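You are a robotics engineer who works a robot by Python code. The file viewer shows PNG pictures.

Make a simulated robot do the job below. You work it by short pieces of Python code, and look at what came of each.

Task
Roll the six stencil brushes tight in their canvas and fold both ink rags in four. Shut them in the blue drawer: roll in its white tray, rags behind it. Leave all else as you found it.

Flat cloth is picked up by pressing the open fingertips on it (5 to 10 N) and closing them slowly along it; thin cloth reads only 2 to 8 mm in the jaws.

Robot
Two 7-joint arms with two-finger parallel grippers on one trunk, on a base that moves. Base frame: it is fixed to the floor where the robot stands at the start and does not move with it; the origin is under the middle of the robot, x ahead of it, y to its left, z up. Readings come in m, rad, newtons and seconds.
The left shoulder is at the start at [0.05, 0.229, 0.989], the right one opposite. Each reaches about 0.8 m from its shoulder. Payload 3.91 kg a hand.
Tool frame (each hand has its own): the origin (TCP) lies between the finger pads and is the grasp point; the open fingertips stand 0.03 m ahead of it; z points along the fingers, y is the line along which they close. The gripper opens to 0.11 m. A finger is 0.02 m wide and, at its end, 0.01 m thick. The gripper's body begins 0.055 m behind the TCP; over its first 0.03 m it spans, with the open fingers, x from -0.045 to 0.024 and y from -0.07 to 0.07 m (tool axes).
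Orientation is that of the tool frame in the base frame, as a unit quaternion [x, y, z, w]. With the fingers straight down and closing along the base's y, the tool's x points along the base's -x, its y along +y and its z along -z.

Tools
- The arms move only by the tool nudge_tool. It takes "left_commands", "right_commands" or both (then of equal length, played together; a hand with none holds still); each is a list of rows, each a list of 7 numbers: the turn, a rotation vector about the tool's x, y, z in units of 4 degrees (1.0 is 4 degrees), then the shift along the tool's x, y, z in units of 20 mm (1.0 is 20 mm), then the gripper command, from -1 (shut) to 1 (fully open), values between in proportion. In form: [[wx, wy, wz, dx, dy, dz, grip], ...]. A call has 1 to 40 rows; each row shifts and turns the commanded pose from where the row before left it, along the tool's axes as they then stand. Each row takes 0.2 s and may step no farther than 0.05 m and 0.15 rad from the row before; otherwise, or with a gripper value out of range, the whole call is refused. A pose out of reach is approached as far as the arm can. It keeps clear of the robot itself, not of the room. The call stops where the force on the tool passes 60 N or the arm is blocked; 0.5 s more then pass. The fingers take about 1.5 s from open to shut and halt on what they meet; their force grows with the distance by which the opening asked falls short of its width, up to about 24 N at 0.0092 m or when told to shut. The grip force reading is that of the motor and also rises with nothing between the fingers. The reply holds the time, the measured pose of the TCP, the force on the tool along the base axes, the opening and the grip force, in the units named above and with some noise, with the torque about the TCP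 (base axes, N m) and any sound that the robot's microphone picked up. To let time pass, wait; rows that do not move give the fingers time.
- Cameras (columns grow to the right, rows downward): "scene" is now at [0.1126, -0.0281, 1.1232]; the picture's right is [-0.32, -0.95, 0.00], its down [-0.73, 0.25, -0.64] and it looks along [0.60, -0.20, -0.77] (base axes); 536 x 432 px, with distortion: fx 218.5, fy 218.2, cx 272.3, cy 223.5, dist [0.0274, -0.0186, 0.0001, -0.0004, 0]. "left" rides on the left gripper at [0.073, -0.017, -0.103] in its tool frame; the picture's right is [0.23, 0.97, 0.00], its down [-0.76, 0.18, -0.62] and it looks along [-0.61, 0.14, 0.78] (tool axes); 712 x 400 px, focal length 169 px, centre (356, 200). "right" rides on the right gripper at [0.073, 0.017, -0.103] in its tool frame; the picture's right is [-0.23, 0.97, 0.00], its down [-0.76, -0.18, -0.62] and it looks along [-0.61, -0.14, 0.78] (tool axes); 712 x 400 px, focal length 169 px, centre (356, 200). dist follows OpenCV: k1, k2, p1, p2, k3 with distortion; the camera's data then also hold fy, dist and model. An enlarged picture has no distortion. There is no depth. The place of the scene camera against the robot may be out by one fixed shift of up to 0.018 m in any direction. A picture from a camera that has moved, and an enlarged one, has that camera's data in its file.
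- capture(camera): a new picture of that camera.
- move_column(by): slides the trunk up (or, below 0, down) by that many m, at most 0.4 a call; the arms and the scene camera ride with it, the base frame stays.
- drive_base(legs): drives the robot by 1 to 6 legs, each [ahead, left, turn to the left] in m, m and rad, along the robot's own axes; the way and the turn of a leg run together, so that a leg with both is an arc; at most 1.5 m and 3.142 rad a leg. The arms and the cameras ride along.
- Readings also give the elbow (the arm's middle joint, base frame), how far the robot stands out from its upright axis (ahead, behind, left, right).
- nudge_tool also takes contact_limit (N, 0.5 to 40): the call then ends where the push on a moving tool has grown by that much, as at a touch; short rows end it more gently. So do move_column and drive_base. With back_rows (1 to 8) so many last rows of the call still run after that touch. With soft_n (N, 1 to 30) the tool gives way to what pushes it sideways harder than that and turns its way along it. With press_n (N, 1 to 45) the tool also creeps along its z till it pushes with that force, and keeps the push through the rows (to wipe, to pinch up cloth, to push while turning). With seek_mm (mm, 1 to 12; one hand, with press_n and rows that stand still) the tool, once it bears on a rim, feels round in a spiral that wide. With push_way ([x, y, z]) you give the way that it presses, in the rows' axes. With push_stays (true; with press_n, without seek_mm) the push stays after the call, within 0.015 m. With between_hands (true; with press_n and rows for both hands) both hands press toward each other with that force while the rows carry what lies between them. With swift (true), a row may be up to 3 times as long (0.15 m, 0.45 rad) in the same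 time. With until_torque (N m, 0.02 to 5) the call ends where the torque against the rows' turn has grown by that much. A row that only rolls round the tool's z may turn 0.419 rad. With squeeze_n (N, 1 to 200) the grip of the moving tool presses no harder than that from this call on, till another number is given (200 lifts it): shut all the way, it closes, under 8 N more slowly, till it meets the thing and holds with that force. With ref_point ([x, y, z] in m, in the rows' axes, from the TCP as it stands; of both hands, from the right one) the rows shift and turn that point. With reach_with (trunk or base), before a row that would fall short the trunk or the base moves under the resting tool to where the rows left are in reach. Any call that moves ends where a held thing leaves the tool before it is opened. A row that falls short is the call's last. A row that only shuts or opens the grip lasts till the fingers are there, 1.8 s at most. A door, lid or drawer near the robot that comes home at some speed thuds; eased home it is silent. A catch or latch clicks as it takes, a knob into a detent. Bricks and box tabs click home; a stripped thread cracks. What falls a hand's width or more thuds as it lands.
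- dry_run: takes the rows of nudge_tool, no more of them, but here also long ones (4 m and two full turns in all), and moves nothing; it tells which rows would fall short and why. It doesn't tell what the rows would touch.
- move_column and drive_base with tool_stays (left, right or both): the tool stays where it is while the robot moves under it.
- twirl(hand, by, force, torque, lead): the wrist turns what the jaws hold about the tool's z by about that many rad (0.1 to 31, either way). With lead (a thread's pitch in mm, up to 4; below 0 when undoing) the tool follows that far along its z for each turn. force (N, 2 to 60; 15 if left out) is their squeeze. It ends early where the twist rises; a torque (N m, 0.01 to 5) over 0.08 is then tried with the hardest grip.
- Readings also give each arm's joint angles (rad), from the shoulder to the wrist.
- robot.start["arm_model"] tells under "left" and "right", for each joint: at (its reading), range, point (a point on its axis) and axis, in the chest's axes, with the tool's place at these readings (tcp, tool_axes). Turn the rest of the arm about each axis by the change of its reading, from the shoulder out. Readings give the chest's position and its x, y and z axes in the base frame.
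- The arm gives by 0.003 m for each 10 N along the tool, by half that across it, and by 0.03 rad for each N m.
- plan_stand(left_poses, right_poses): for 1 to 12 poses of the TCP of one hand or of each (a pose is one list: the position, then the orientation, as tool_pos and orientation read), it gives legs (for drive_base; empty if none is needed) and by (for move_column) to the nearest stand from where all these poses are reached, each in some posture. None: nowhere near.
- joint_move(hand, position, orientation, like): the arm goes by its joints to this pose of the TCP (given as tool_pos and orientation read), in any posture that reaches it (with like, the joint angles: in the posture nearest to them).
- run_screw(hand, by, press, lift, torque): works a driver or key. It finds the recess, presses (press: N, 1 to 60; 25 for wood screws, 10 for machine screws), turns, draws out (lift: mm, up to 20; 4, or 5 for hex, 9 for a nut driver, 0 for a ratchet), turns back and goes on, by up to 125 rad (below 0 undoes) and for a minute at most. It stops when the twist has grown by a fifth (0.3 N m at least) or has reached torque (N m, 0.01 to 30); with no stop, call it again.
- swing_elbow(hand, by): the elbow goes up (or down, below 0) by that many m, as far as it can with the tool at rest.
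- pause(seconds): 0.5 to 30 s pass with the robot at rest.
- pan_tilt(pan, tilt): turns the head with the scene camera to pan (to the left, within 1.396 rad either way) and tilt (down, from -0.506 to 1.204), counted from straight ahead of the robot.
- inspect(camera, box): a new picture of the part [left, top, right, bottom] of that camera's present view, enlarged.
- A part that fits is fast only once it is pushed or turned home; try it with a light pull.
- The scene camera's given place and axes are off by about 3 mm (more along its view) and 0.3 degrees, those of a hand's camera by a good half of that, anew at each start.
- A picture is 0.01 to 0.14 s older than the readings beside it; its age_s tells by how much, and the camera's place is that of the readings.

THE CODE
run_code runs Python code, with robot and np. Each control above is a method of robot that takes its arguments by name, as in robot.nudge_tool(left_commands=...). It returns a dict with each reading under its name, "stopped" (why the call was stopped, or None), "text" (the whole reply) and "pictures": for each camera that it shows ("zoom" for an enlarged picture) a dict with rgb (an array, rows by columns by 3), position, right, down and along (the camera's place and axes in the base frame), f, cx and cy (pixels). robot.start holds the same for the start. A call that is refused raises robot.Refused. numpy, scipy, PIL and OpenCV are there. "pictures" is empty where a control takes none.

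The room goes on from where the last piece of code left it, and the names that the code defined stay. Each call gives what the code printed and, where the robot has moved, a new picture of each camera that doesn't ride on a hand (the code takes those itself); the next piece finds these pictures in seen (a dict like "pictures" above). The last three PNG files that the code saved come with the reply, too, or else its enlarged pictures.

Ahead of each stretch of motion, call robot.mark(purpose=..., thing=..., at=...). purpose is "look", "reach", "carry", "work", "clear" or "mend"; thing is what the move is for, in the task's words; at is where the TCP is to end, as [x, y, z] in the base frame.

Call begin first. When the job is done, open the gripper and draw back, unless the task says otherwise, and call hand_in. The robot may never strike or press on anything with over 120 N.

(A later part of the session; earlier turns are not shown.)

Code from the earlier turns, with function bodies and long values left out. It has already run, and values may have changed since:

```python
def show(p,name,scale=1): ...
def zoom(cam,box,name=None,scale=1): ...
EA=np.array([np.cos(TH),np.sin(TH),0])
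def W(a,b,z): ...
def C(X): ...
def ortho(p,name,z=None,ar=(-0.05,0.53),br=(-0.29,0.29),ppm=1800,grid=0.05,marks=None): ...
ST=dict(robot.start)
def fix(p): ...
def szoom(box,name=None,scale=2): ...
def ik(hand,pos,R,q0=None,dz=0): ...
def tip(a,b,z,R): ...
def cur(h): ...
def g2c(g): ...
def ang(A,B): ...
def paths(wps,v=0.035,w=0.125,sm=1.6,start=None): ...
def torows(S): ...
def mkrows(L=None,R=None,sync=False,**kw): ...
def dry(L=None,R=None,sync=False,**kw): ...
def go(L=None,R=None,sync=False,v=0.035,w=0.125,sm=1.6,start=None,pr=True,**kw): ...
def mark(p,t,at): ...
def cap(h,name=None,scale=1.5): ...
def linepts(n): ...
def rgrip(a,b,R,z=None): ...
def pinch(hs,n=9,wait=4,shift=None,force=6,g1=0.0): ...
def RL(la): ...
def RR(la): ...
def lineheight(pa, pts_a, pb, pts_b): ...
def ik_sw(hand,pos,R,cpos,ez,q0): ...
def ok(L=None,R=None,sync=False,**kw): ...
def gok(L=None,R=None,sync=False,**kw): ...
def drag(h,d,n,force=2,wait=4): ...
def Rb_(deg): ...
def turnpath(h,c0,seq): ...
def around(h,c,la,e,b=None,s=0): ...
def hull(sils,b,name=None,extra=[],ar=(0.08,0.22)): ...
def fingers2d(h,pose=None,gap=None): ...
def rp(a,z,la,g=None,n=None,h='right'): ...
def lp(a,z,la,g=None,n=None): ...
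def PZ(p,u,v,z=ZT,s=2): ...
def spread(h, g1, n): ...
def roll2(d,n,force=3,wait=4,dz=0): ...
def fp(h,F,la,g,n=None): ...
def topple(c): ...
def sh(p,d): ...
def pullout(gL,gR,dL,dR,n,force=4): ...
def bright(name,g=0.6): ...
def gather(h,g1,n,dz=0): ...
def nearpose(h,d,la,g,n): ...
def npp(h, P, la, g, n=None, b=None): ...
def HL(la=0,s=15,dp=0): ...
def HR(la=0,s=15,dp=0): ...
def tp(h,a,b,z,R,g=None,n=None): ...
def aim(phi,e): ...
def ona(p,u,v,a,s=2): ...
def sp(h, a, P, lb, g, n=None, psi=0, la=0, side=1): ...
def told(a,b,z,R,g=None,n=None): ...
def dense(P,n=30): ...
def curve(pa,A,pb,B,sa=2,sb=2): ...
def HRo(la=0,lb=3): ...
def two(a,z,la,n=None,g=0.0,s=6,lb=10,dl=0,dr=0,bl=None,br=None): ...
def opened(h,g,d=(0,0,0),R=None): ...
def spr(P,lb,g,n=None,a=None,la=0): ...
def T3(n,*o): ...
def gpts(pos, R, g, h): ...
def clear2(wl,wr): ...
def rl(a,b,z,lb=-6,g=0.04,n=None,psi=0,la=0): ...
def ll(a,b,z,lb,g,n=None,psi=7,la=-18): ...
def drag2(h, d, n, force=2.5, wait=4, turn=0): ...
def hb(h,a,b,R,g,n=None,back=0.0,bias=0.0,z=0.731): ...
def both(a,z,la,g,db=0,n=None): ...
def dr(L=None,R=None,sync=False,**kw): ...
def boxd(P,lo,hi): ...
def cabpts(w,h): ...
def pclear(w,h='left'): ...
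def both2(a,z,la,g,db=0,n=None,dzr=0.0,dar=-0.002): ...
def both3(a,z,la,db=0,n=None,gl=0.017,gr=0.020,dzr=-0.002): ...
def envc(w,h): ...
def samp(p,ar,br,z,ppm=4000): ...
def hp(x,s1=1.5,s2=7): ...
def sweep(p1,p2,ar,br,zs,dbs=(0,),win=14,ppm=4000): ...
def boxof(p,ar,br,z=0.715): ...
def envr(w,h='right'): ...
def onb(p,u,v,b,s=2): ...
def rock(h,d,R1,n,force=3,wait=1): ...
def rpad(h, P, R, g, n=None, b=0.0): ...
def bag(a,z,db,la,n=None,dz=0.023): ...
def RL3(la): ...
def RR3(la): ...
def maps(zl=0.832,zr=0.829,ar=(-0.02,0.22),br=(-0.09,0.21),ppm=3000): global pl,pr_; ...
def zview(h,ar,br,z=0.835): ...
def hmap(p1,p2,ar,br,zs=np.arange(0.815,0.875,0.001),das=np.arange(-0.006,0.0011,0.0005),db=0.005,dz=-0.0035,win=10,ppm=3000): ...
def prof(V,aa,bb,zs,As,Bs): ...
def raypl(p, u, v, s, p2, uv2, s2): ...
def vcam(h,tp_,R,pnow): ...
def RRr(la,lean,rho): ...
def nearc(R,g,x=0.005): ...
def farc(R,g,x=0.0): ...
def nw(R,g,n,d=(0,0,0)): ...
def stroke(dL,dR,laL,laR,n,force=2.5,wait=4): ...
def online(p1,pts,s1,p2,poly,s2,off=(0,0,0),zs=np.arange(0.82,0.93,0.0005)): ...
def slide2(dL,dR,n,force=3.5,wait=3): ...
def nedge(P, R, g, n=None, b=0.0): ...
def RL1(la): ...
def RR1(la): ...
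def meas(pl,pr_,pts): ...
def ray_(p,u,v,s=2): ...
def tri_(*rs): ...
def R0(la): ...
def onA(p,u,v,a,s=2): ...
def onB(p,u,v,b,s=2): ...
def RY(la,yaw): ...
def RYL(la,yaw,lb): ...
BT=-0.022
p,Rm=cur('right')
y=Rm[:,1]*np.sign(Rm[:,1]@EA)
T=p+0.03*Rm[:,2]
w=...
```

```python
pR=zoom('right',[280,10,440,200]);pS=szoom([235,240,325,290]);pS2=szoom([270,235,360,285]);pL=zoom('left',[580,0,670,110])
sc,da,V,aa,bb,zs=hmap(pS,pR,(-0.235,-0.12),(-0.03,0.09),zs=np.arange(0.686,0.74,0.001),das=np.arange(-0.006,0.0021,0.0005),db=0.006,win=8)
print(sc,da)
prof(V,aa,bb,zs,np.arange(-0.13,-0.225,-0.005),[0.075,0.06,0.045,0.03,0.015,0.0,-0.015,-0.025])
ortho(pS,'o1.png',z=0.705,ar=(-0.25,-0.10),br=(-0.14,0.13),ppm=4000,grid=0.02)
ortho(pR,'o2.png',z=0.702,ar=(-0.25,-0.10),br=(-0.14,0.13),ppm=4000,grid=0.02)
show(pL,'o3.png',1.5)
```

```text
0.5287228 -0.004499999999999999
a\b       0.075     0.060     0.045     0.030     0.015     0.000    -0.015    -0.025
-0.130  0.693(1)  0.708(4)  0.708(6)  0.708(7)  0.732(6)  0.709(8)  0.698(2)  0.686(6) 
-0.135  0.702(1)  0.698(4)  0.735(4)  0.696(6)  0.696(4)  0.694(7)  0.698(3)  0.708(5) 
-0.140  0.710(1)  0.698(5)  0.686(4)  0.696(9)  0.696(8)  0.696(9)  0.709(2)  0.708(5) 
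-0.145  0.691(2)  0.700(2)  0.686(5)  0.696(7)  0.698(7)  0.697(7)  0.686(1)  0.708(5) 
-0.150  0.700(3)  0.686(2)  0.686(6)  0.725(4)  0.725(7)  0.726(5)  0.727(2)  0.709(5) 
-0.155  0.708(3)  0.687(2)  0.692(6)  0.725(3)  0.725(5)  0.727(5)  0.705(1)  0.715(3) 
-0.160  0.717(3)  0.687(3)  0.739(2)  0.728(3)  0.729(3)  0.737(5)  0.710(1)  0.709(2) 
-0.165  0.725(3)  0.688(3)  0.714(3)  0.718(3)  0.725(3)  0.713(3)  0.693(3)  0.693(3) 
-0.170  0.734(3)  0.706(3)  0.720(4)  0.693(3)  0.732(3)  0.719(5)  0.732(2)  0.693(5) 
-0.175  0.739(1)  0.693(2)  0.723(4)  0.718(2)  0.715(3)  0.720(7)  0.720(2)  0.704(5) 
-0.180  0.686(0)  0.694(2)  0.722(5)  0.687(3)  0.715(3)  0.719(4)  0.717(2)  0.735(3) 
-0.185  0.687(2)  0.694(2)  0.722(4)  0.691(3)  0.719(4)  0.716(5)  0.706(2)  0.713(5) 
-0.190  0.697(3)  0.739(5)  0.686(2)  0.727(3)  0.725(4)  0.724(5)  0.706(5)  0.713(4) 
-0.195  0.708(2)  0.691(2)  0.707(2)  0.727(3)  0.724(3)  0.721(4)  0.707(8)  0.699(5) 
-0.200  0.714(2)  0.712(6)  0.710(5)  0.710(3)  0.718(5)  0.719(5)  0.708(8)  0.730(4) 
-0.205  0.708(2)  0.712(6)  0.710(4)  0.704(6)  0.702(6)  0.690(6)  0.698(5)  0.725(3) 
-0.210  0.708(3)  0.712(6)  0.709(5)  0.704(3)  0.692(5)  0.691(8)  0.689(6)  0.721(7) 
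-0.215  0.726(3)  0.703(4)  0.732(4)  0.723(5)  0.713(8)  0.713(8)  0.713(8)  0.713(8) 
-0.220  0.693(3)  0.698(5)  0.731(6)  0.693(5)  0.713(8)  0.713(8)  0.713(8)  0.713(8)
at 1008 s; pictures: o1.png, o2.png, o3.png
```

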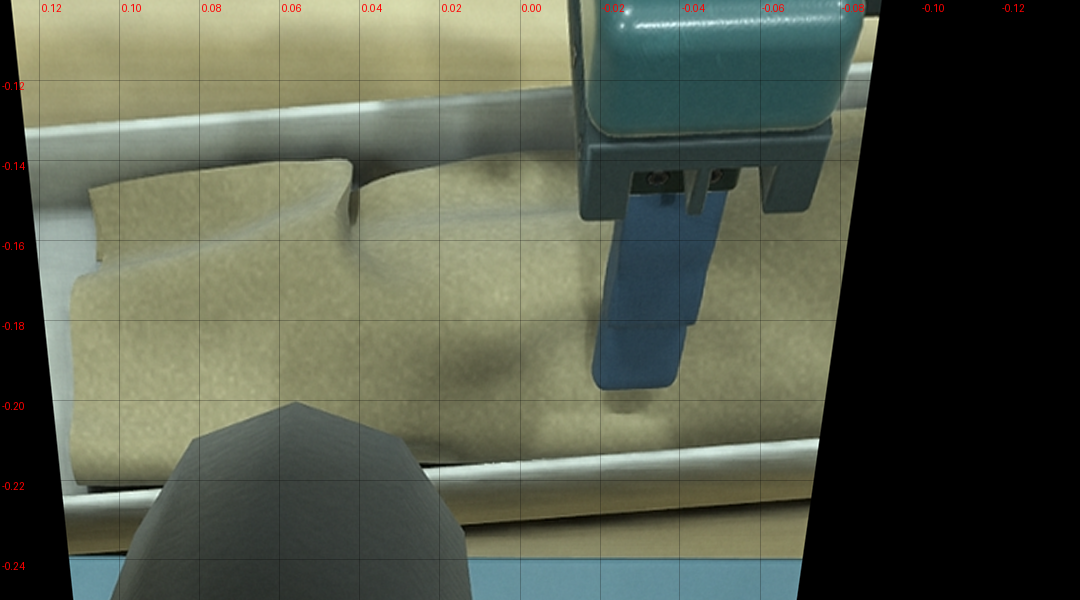

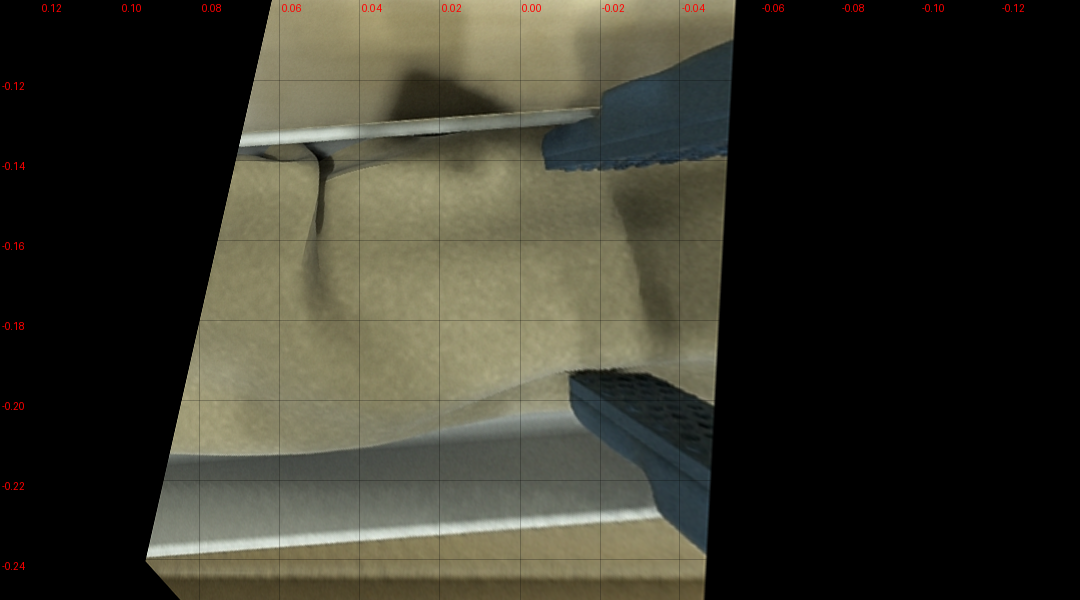

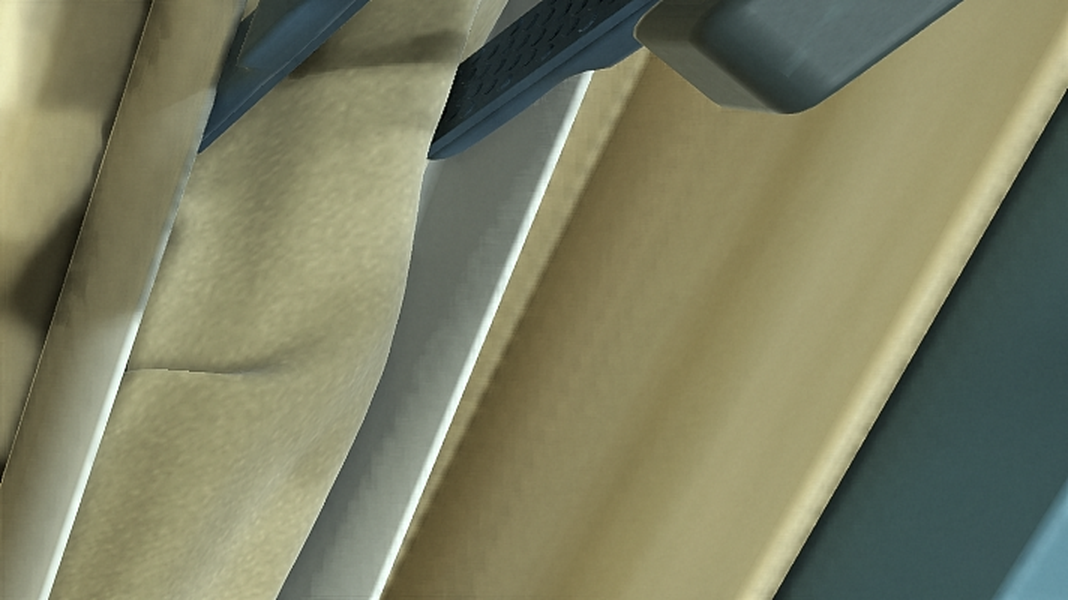

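```python
pR=zoom('right',[250,0,470,230])
ortho(pR,'o2.png',z=0.711,ar=(-0.25,-0.10),br=(-0.07,0.09),ppm=5000,grid=0.01)
pS=szoom([205,228,380,295]);ortho(pS,'o1.png',z=0.714,ar=(-0.26,-0.09),br=(-0.19,0.19),ppm=3000,grid=0.02)
B2=-0.038
w=[rpad('right',(-0.1425,0.700),RYL(9,2,0),0.056,3,b=BT),rpad('right',(-0.141,0.721),RYL(5,3,0),0.062,4,b=BT-0.003),
   rpad('right',(-0.121,0.722),RYL(-2,4,0),0.083,5,b=B2),nedge((-0.204,0.697),RYL(-2,4,0),0.083,5,b=B2-0.005)]
print(dr(R=w),[envr(x) for x in w])
```

```text
(19, 'OK') [[0.049, 0.045, 0.137, 0.136, 0.192, 0.081], [0.046, 0.044, 0.136, 0.148, 0.189, 0.091], [0.04, 0.04, 0.12, 0.162, 0.174, 0.094], [0.038, 0.027, 0.118, 0.153, 0.174, 0.094]]
at 1008 s; pictures: scene, o2.png, o1.png
```

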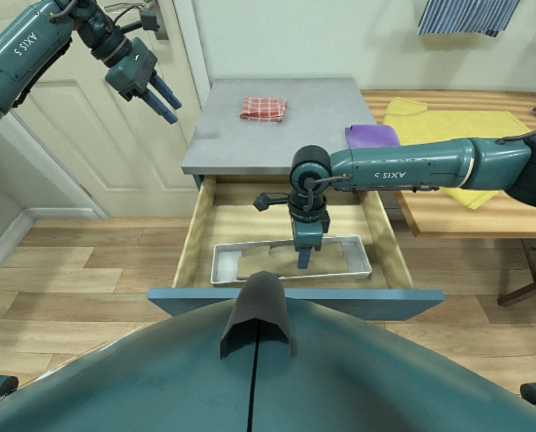

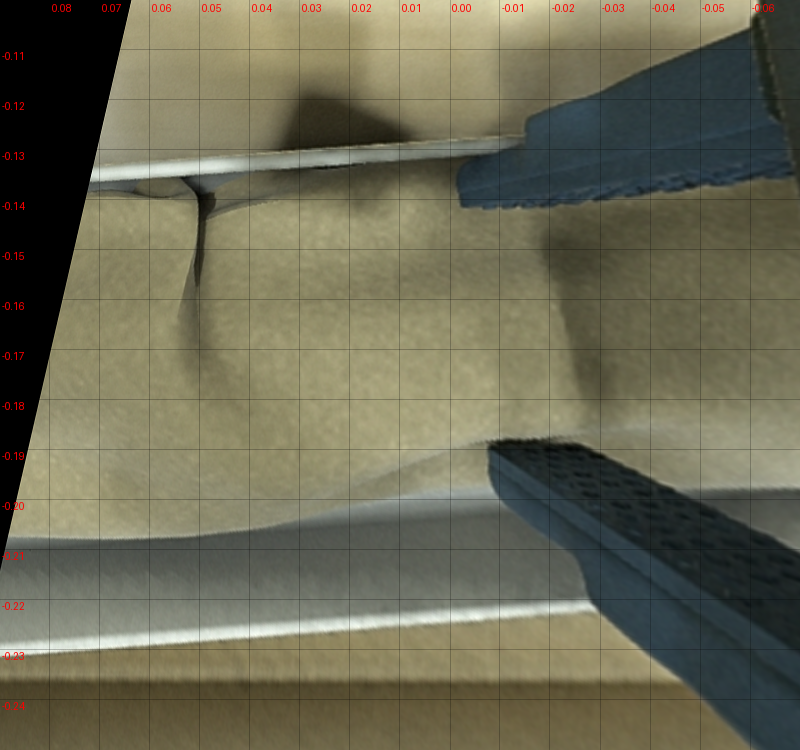

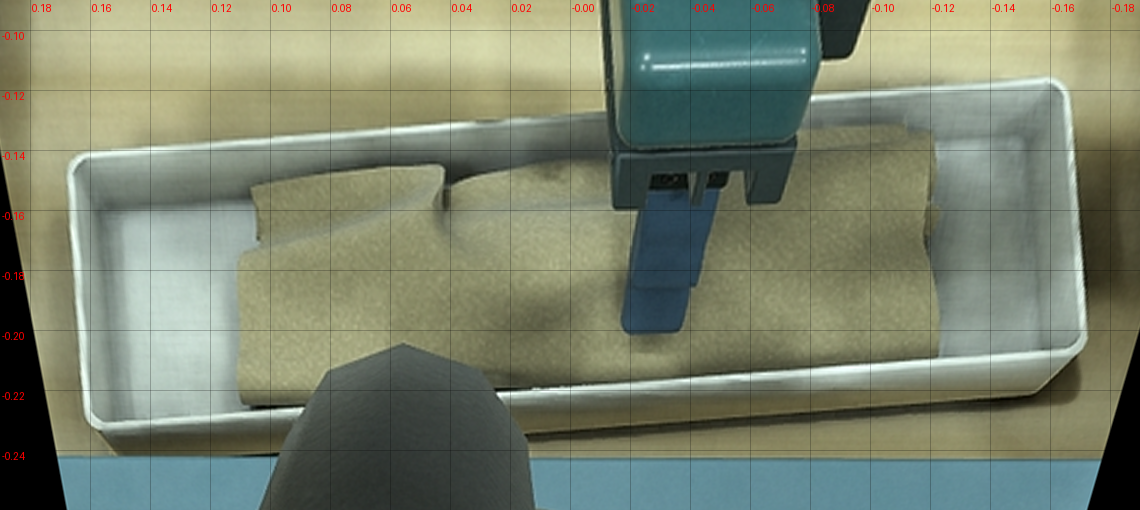

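```python
mark('work','canvas of the stencil brushes',W(-0.164,B2,0.722))
w=[rpad('right',(-0.1425,0.700),RYL(9,2,0),0.056,3,b=BT),rpad('right',(-0.141,0.721),RYL(5,3,0),0.062,4,b=BT-0.003),
   rpad('right',(-0.121,0.722),RYL(-2,4.5,0),0.084,5,b=B2+0.002),nedge((-0.205,0.704),RYL(-2,4.5,0),0.084,4,b=B2-0.004)]
r=go(R=w)
r=go(R=[nedge((-0.205,0.690),RYL(-2,4.5,0),0.084,6,b=B2-0.004)],contact_limit=1.5)
pl1=zoom('left',[500,0,712,190],'l0.png',1)
pr1=zoom('right',[250,0,470,230],'r0.png',1)
ps1=szoom([200,215,380,305],'s0.png')
```

```text
rows 18 t=1011.7 stop None
  r tip [-0.1627 -0.039   0.7049] err [ 0.6 -0.1 -0.5] 0.5deg F [-0.9 -0.1  1.2] gap 0.0834 gf 0.1 q [ 1.45  0.55 -1.75  2.07 -1.81  1.42 -0.09]
   ["right joints allow a turn about the tool's z of: [3.142, -2.967]"]
rows 8 t=1013.7 stop None
  r tip [-0.1627 -0.0391  0.6914] err [ 0.3 -0.5 -0. ] 0.4deg F [-1.  -0.2  1.1] gap 0.0834 gf 0.0 q [ 1.42  0.55 -1.76  2.06 -1.85  1.39 -0.09]
   ["right joints allow a turn about the tool's z of: [3.316, -2.967]"]
at 1014 s; pictures: scene, l0.png, r0.png, s0.png
```

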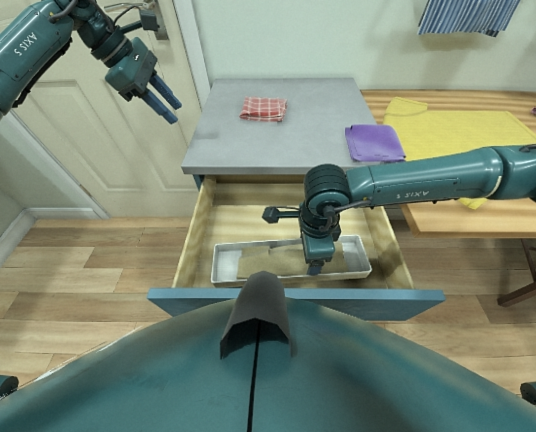

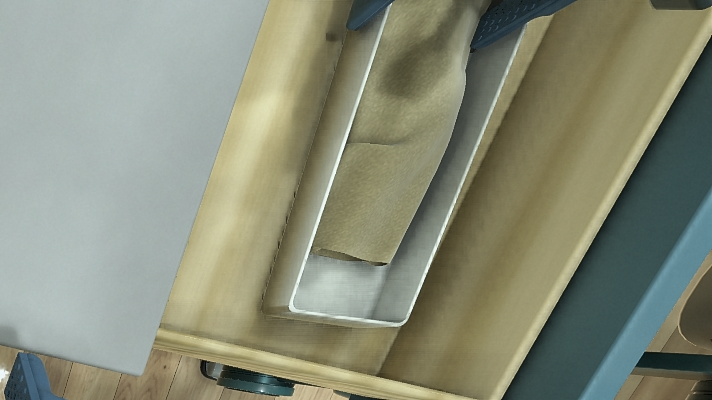

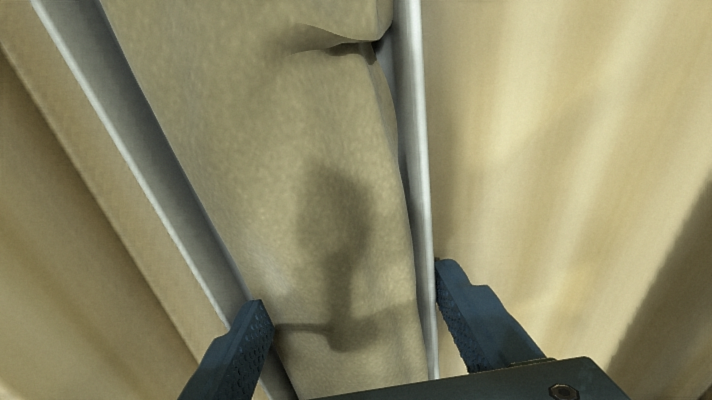

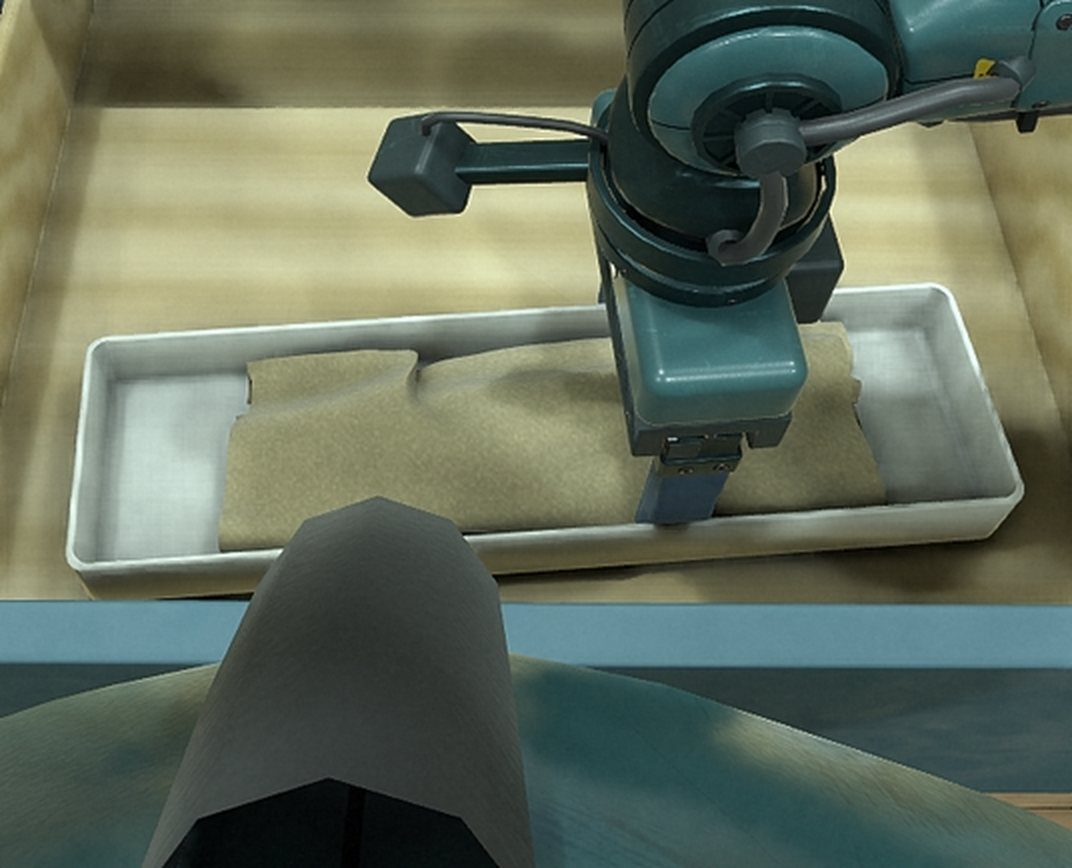

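```python
pR=zoom('right',[330,10,440,110],'r1.png',1.5);bright('r1.png',0.7)
pR2=zoom('right',[330,100,440,230],'r2.png',1.5);bright('r2.png',0.7)
pS=szoom([310,228,370,285],'s1.png',2)
```

```text
at 1014 s; pictures: r1.png, r2.png, s1.png
```

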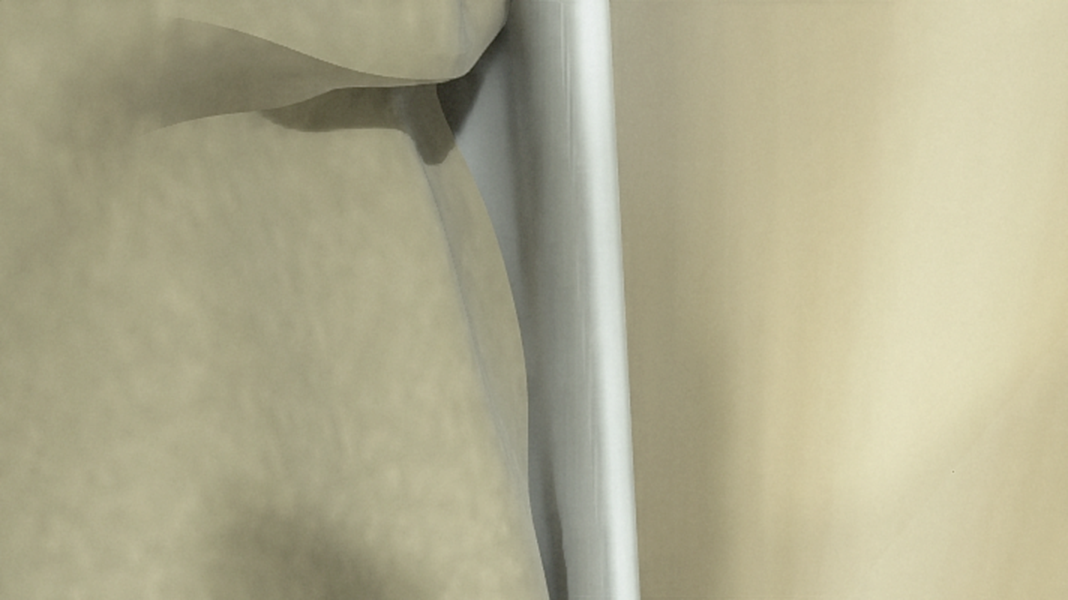

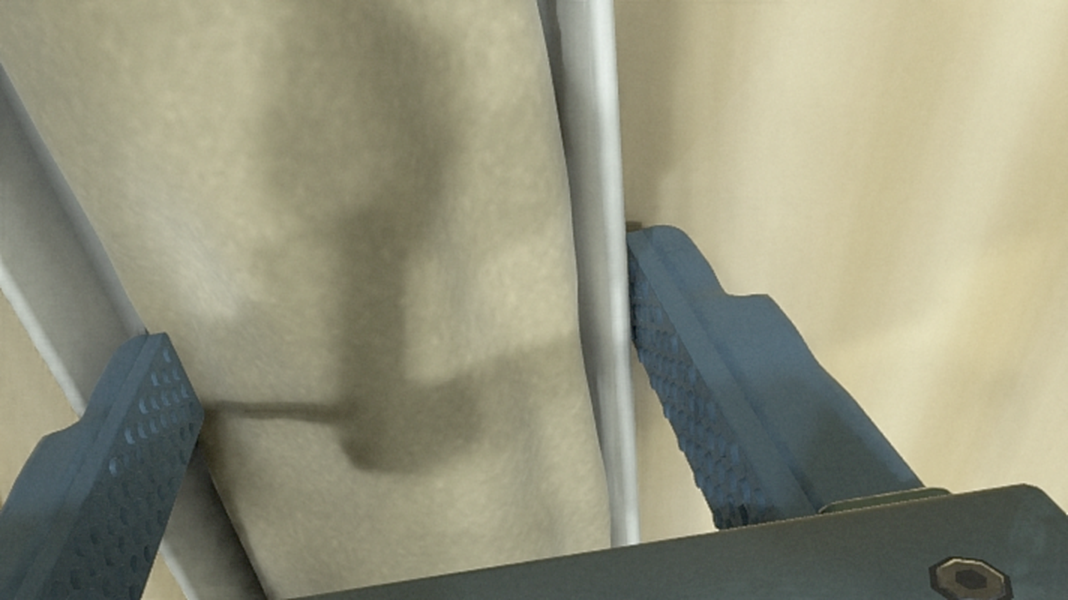

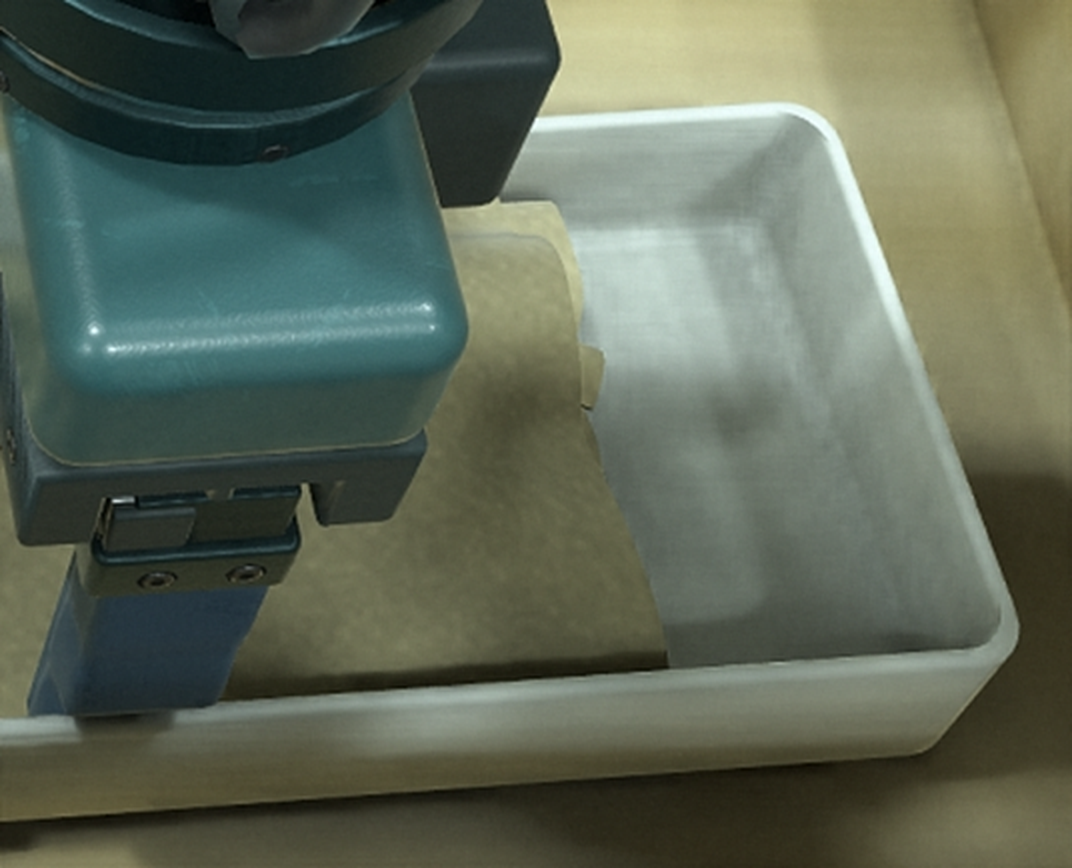

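```python
R_=RYL(-2,4.5,0)
w=[nedge((-0.200,0.6898),R_,0.076,3,b=B2-0.004),nedge((-0.174,0.6898),R_,0.050,11,b=B2-0.002),nedge((-0.174,0.6898),R_,0.050,2,b=B2-0.002)]
r=go(R=w,sm=0.8)
pl1=zoom('left',[500,0,712,190],'l0.png',1)
pr1=zoom('right',[250,0,470,230],'r0.png',1)
ps1=szoom([200,215,380,305],'s0.png')
```

```text
rows 17 t=1020.7 stop None
  r tip [-0.1488 -0.0376  0.691 ] err [0.1 0.3 0.3] 0.4deg F [-0.3 -0.7  3.1] gap 0.0508 gf 1.2 q [ 1.42  0.54 -1.76  2.01 -1.84  1.38 -0.14]
   ["right joints allow a turn about the tool's z of: [3.491, -2.793]"]
at 1021 s; pictures: scene, l0.png, r0.png, s0.png
```

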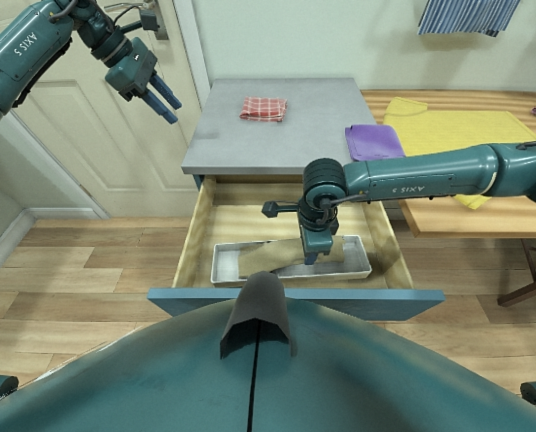

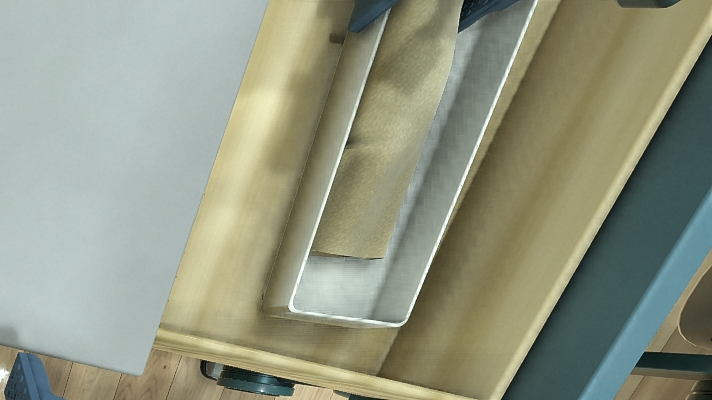

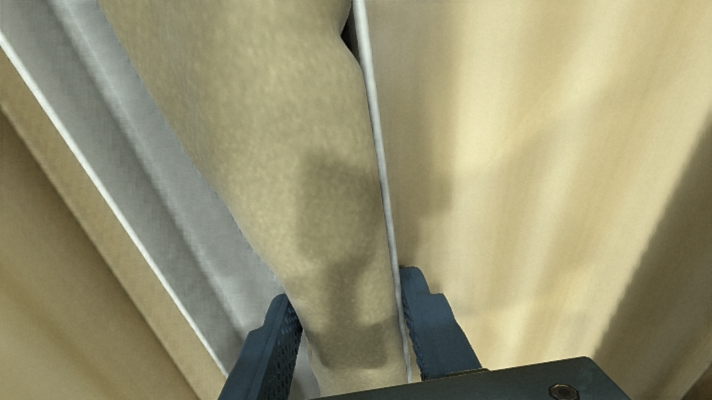

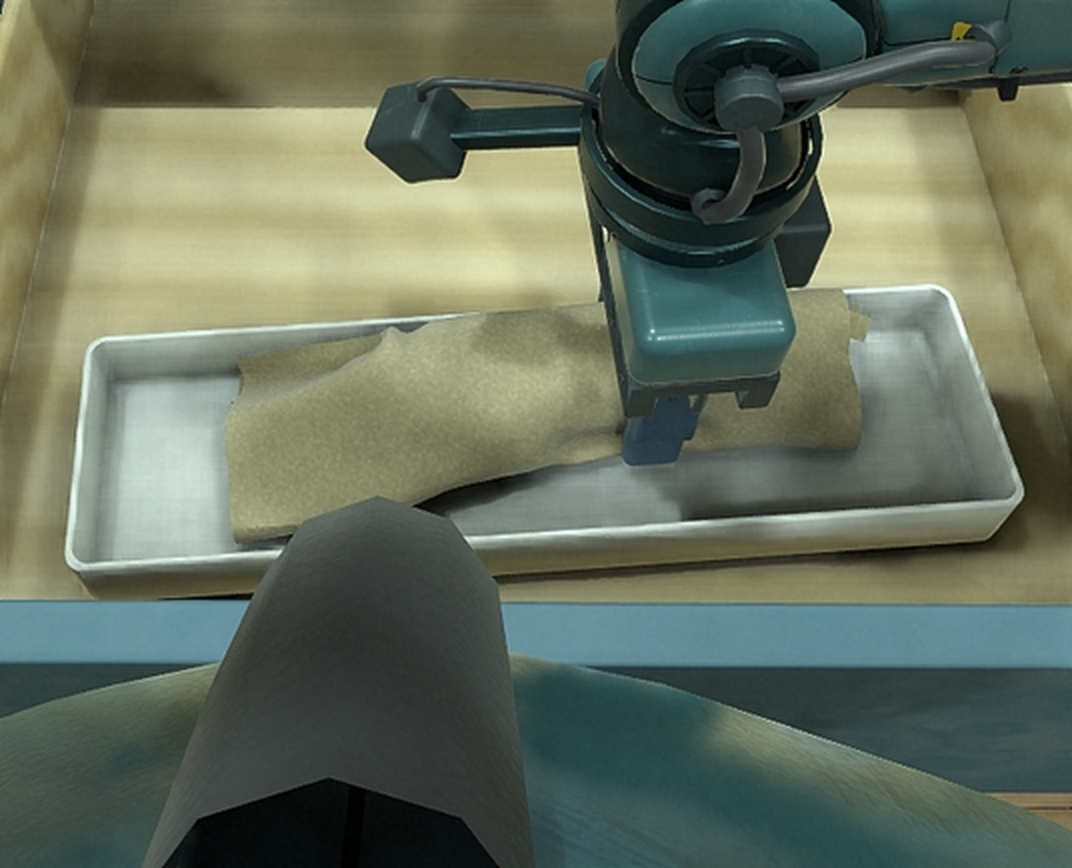

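```python
pS=szoom([300,222,370,285],'s1.png',2)
pL=zoom('left',[575,0,675,130],'l1.png',1.5)
pR=zoom('right',[290,20,430,230],'r1.png',1.5)
print(C(pL['position']),C(pR['position']),C(pS['position']))
```

```text
[0.0951 0.249  1.042 ] [-0.1433  0.036   0.825 ] [-0.4005  0.0364  1.1413]
at 1022 s; pictures: s1.png, l1.png, r1.png
```

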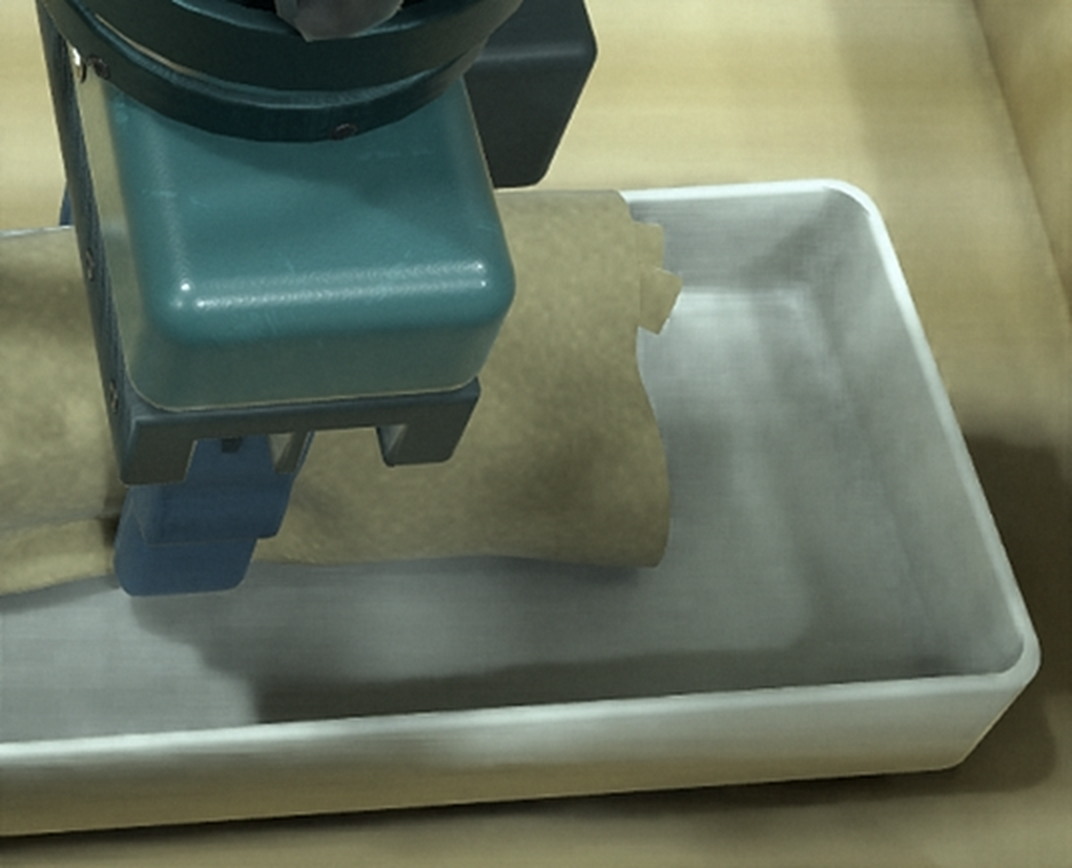

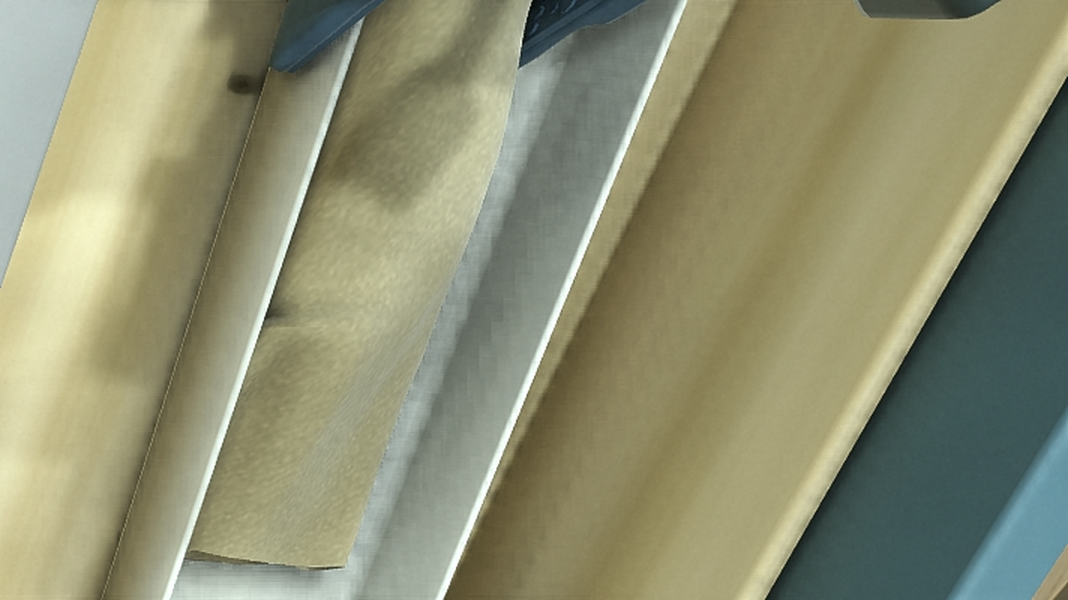

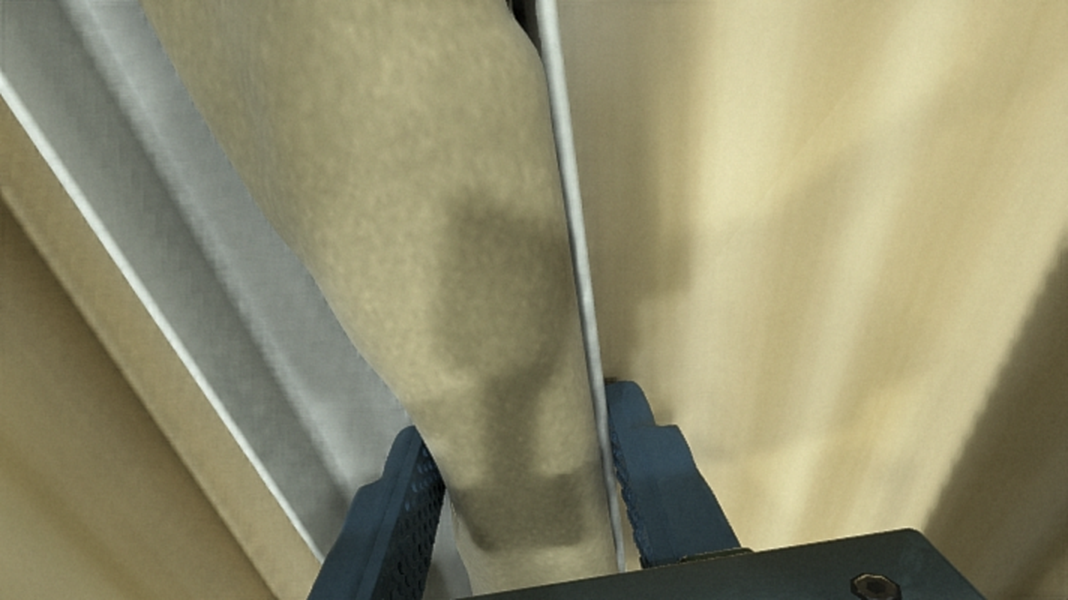

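```python
pS=szoom([255,230,335,285])
for p1,p2,db in((pS,pR,0.006),(pL,pR,None)):
    best=None
    for db_ in ([db] if db else (-0.004,0,0.004,0.008)):
        o=hmap(p1,p2,(-0.20,-0.12),(-0.04,0.07),zs=np.arange(0.69,0.75,0.001),das=np.arange(-0.008,0.0061,0.001),db=db_,win=10,dz=-0.0035)
        if best is None or o[0]>best[0][0]: best=(o,db_)
    (sc,da,V,aa,bb,zs),db_=best
    print(sc,da,db_)
    prof(V,aa,bb,zs,np.arange(-0.13,-0.195,-0.005),[0.06,0.045,0.03,0.015,0.0,-0.015,-0.025,-0.035])
```

```text
0.4365872 -0.007 0.006
a\b       0.060     0.045     0.030     0.015     0.000    -0.015    -0.025    -0.035
-0.130  0.727(0)  0.701(3)  0.704(7)  0.704(3)  0.704(8)  0.715(4)  0.746(3)  0.728(3) 
-0.135  0.734(0)  0.701(2)  0.704(4)  0.712(4)  0.706(4)  0.716(7)  0.747(6)  0.730(5) 
-0.140  0.742(0)  0.701(0)  0.728(2)  0.714(7)  0.707(1)  0.720(7)  0.747(4)  0.731(4) 
-0.145  0.690(0)  0.690(0)  0.690(2)  0.719(7)  0.721(7)  0.722(7)  0.748(2)  0.709(2) 
-0.150  0.697(0)  0.697(1)  0.741(2)  0.720(7)  0.721(8)  0.722(7)  0.690(2)  0.710(3) 
-0.155  0.690(0)  0.707(1)  0.702(2)  0.720(7)  0.721(8)  0.722(7)  0.720(2)  0.709(2) 
-0.160  0.690(2)  0.714(1)  0.743(2)  0.720(5)  0.721(8)  0.721(5)  0.720(2)  0.699(1) 
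-0.165  0.690(2)  0.723(2)  0.743(3)  0.738(3)  0.721(7)  0.746(4)  0.715(2)  0.718(2) 
-0.170  0.696(2)  0.731(2)  0.700(2)  0.738(3)  0.719(4)  0.717(2)  0.701(4)  0.711(3) 
-0.175  0.705(2)  0.739(2)  0.730(1)  0.732(2)  0.749(4)  0.692(2)  0.701(5)  0.701(3) 
-0.180  0.716(1)  0.746(1)  0.748(2)  0.737(2)  0.694(6)  0.692(3)  0.701(4)  0.692(4) 
-0.185  0.746(1)  0.711(0)  0.736(3)  0.728(3)  0.694(8)  0.718(4)  0.691(5)  0.692(5) 
-0.190  0.748(0)  0.749(0)  0.736(3)  0.714(4)  0.694(6)  0.719(6)  0.720(6)  0.693(2) 
0.5123014 -0.008 0.004
a\b       0.060     0.045     0.030     0.015     0.000    -0.015    -0.025    -0.035
-0.130  0.692(1)  0.724(3)  0.726(8)  0.726(8)  0.726(6)  0.726(5)  0.708(4)  0.721(6) 
-0.135  0.691(1)  0.725(3)  0.726(6)  0.736(3)  0.738(6)  0.734(3)  0.708(4)  0.721(6) 
-0.140  0.692(0)  0.732(3)  0.736(5)  0.739(5)  0.743(8)  0.729(1)  0.706(3)  0.721(4) 
-0.145  0.715(1)  0.731(3)  0.735(3)  0.746(6)  0.743(9)  0.720(4)  0.694(2)  0.693(1) 
-0.150  0.717(2)  0.718(4)  0.748(2)  0.746(7)  0.742(8)  0.738(5)  0.737(4)  0.693(2) 
-0.155  0.700(2)  0.719(3)  0.735(2)  0.745(6)  0.742(7)  0.738(8)  0.736(5)  0.700(3) 
-0.160  0.699(4)  0.726(2)  0.719(2)  0.749(6)  0.739(4)  0.738(7)  0.736(5)  0.691(3) 
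-0.165  0.699(2)  0.746(2)  0.750(4)  0.748(7)  0.747(3)  0.738(4)  0.736(4)  0.734(2) 
-0.170  0.705(1)  0.739(1)  0.749(4)  0.734(6)  0.716(2)  0.725(2)  0.735(3)  0.710(4) 
-0.175  0.705(2)  0.738(1)  0.720(2)  0.733(4)  0.707(3)  0.725(2)  0.728(5)  0.730(3) 
-0.180  0.696(2)  0.750(0)  0.719(3)  0.714(1)  0.733(2)  0.696(2)  0.724(5)  0.720(2) 
-0.185  0.713(1)  0.698(1)  0.714(2)  0.746(3)  0.746(5)  0.745(6)  0.719(3)  0.717(3) 
-0.190  0.713(3)  0.716(3)  0.744(8)  0.744(9)  0.744(9)  0.745(9)  0.714(6)  0.712(5)
at 1022 s; pictures: 1932_zoom.png
```

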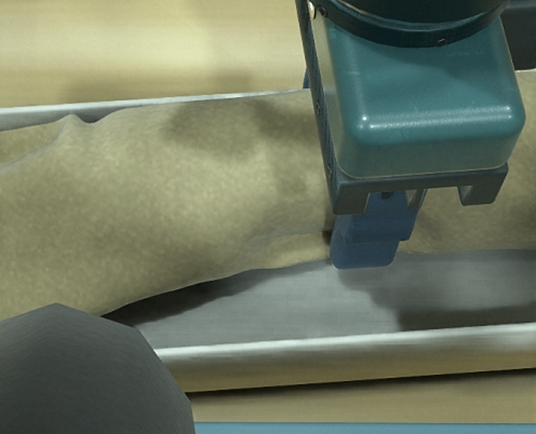

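```python
def span(F,Rr,b,n=None,yaw=4.5,lb=0):
    # front and rear pad tip edges given as (a,z), told frame
    d=np.array(Rr)-np.array(F);g=float(np.hypot(*d));la=float(np.degrees(np.arctan2(-d[1],d[0])))
    R=RYL(la,yaw,lb);m=(np.array(F)+np.array(Rr))/2
    return told(m[0],b,m[1],R,g,n)
w=[span((-0.1745,0.700),(-0.1240,0.693),B2,5),span((-0.174,0.715),(-0.1240,0.695),B2,7)]
print(dr(R=w),[envr(x) for x in w],[x[2] for x in w])
if ok(R=w):
    r=go(R=w,sm=1.0)
    pl1=zoom('left',[500,0,712,190],'l0.png',1)
    pr1=zoom('right',[250,0,470,230],'r0.png',1)
    ps1=szoom([200,215,380,305],'s0.png')
```

```text
(14, 'OK') [[0.066, 0.056, 0.121, 0.146, 0.176, 0.061], [0.086, 0.073, 0.123, 0.142, 0.177, 0.028]] [0.050982840250421504, 0.053851648071345036]
rows 13 t=1025.3 stop None
  r tip [-0.1496 -0.0375  0.7048] err [-0.6  0.6 -0.3] 0.3deg F [-1.3 -0.6  0.7] gap 0.0533 gf 0.0 q [ 1.4   0.44 -1.67  1.65 -1.4   1.57 -0.44]
   ["right joints allow a turn about the tool's z of: [3.491, -2.443]"]
at 1025 s; pictures: scene, l0.png, r0.png, s0.png
```

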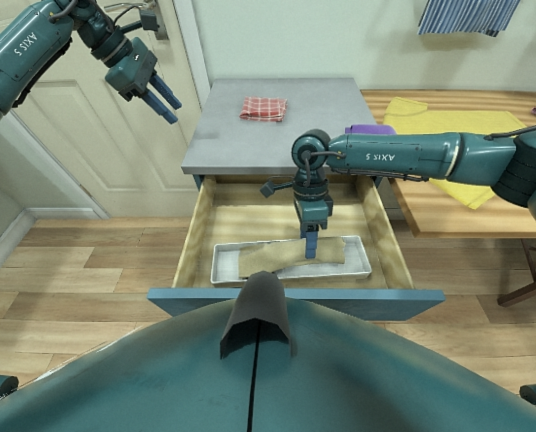

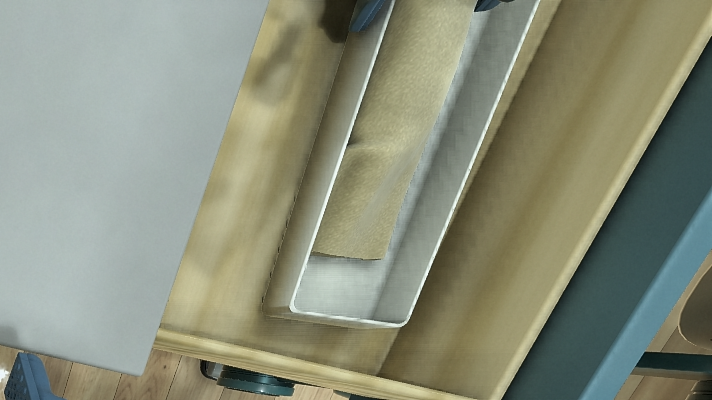

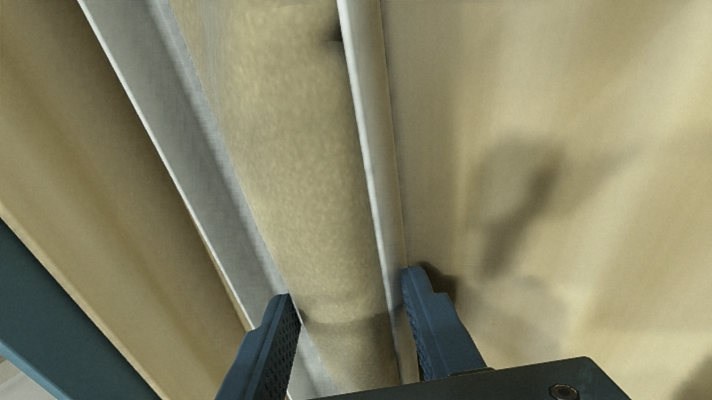

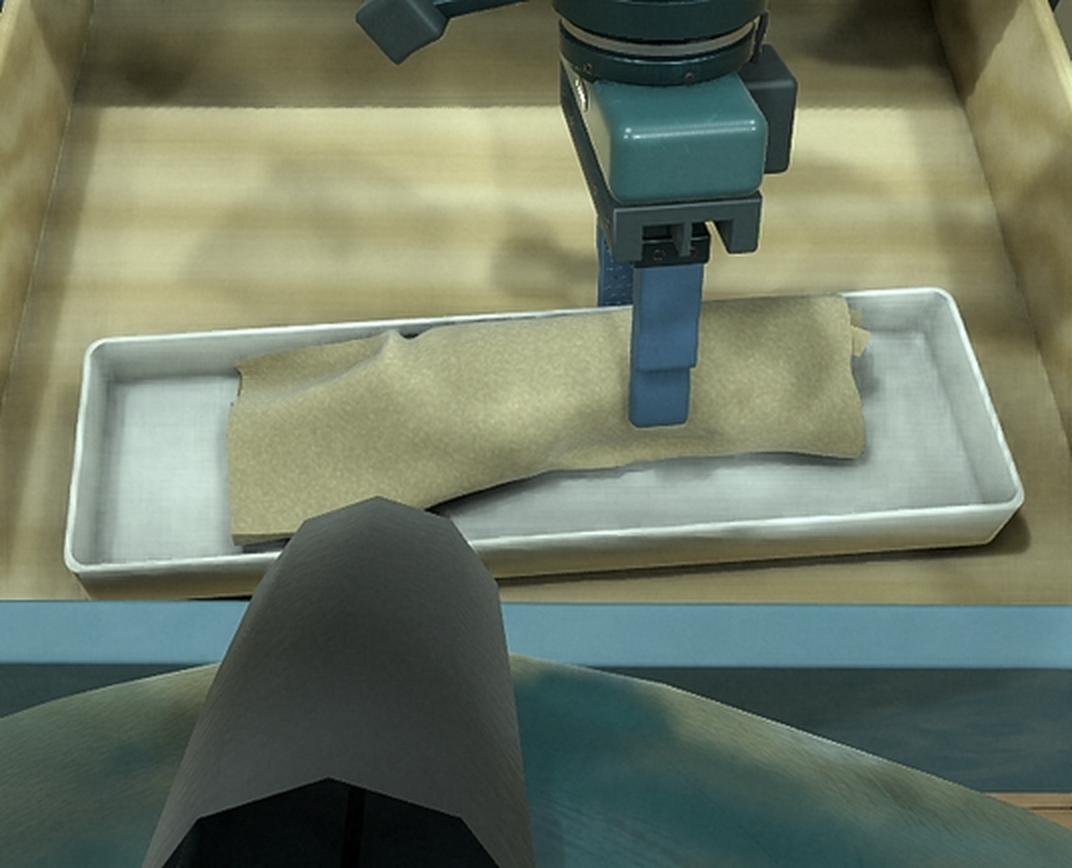

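```python
pS=szoom([205,228,380,295]);ortho(pS,'o1.png',z=0.71,ar=(-0.25,-0.10),br=(-0.19,0.19),ppm=3000,grid=0.02)
print(np.round(ST['left_joint angles'],2))
```

```text
[ 1.5   0.62 -1.14  1.03 -1.48  1.55 -1.2 ]
at 1025 s; pictures: o1.png
```

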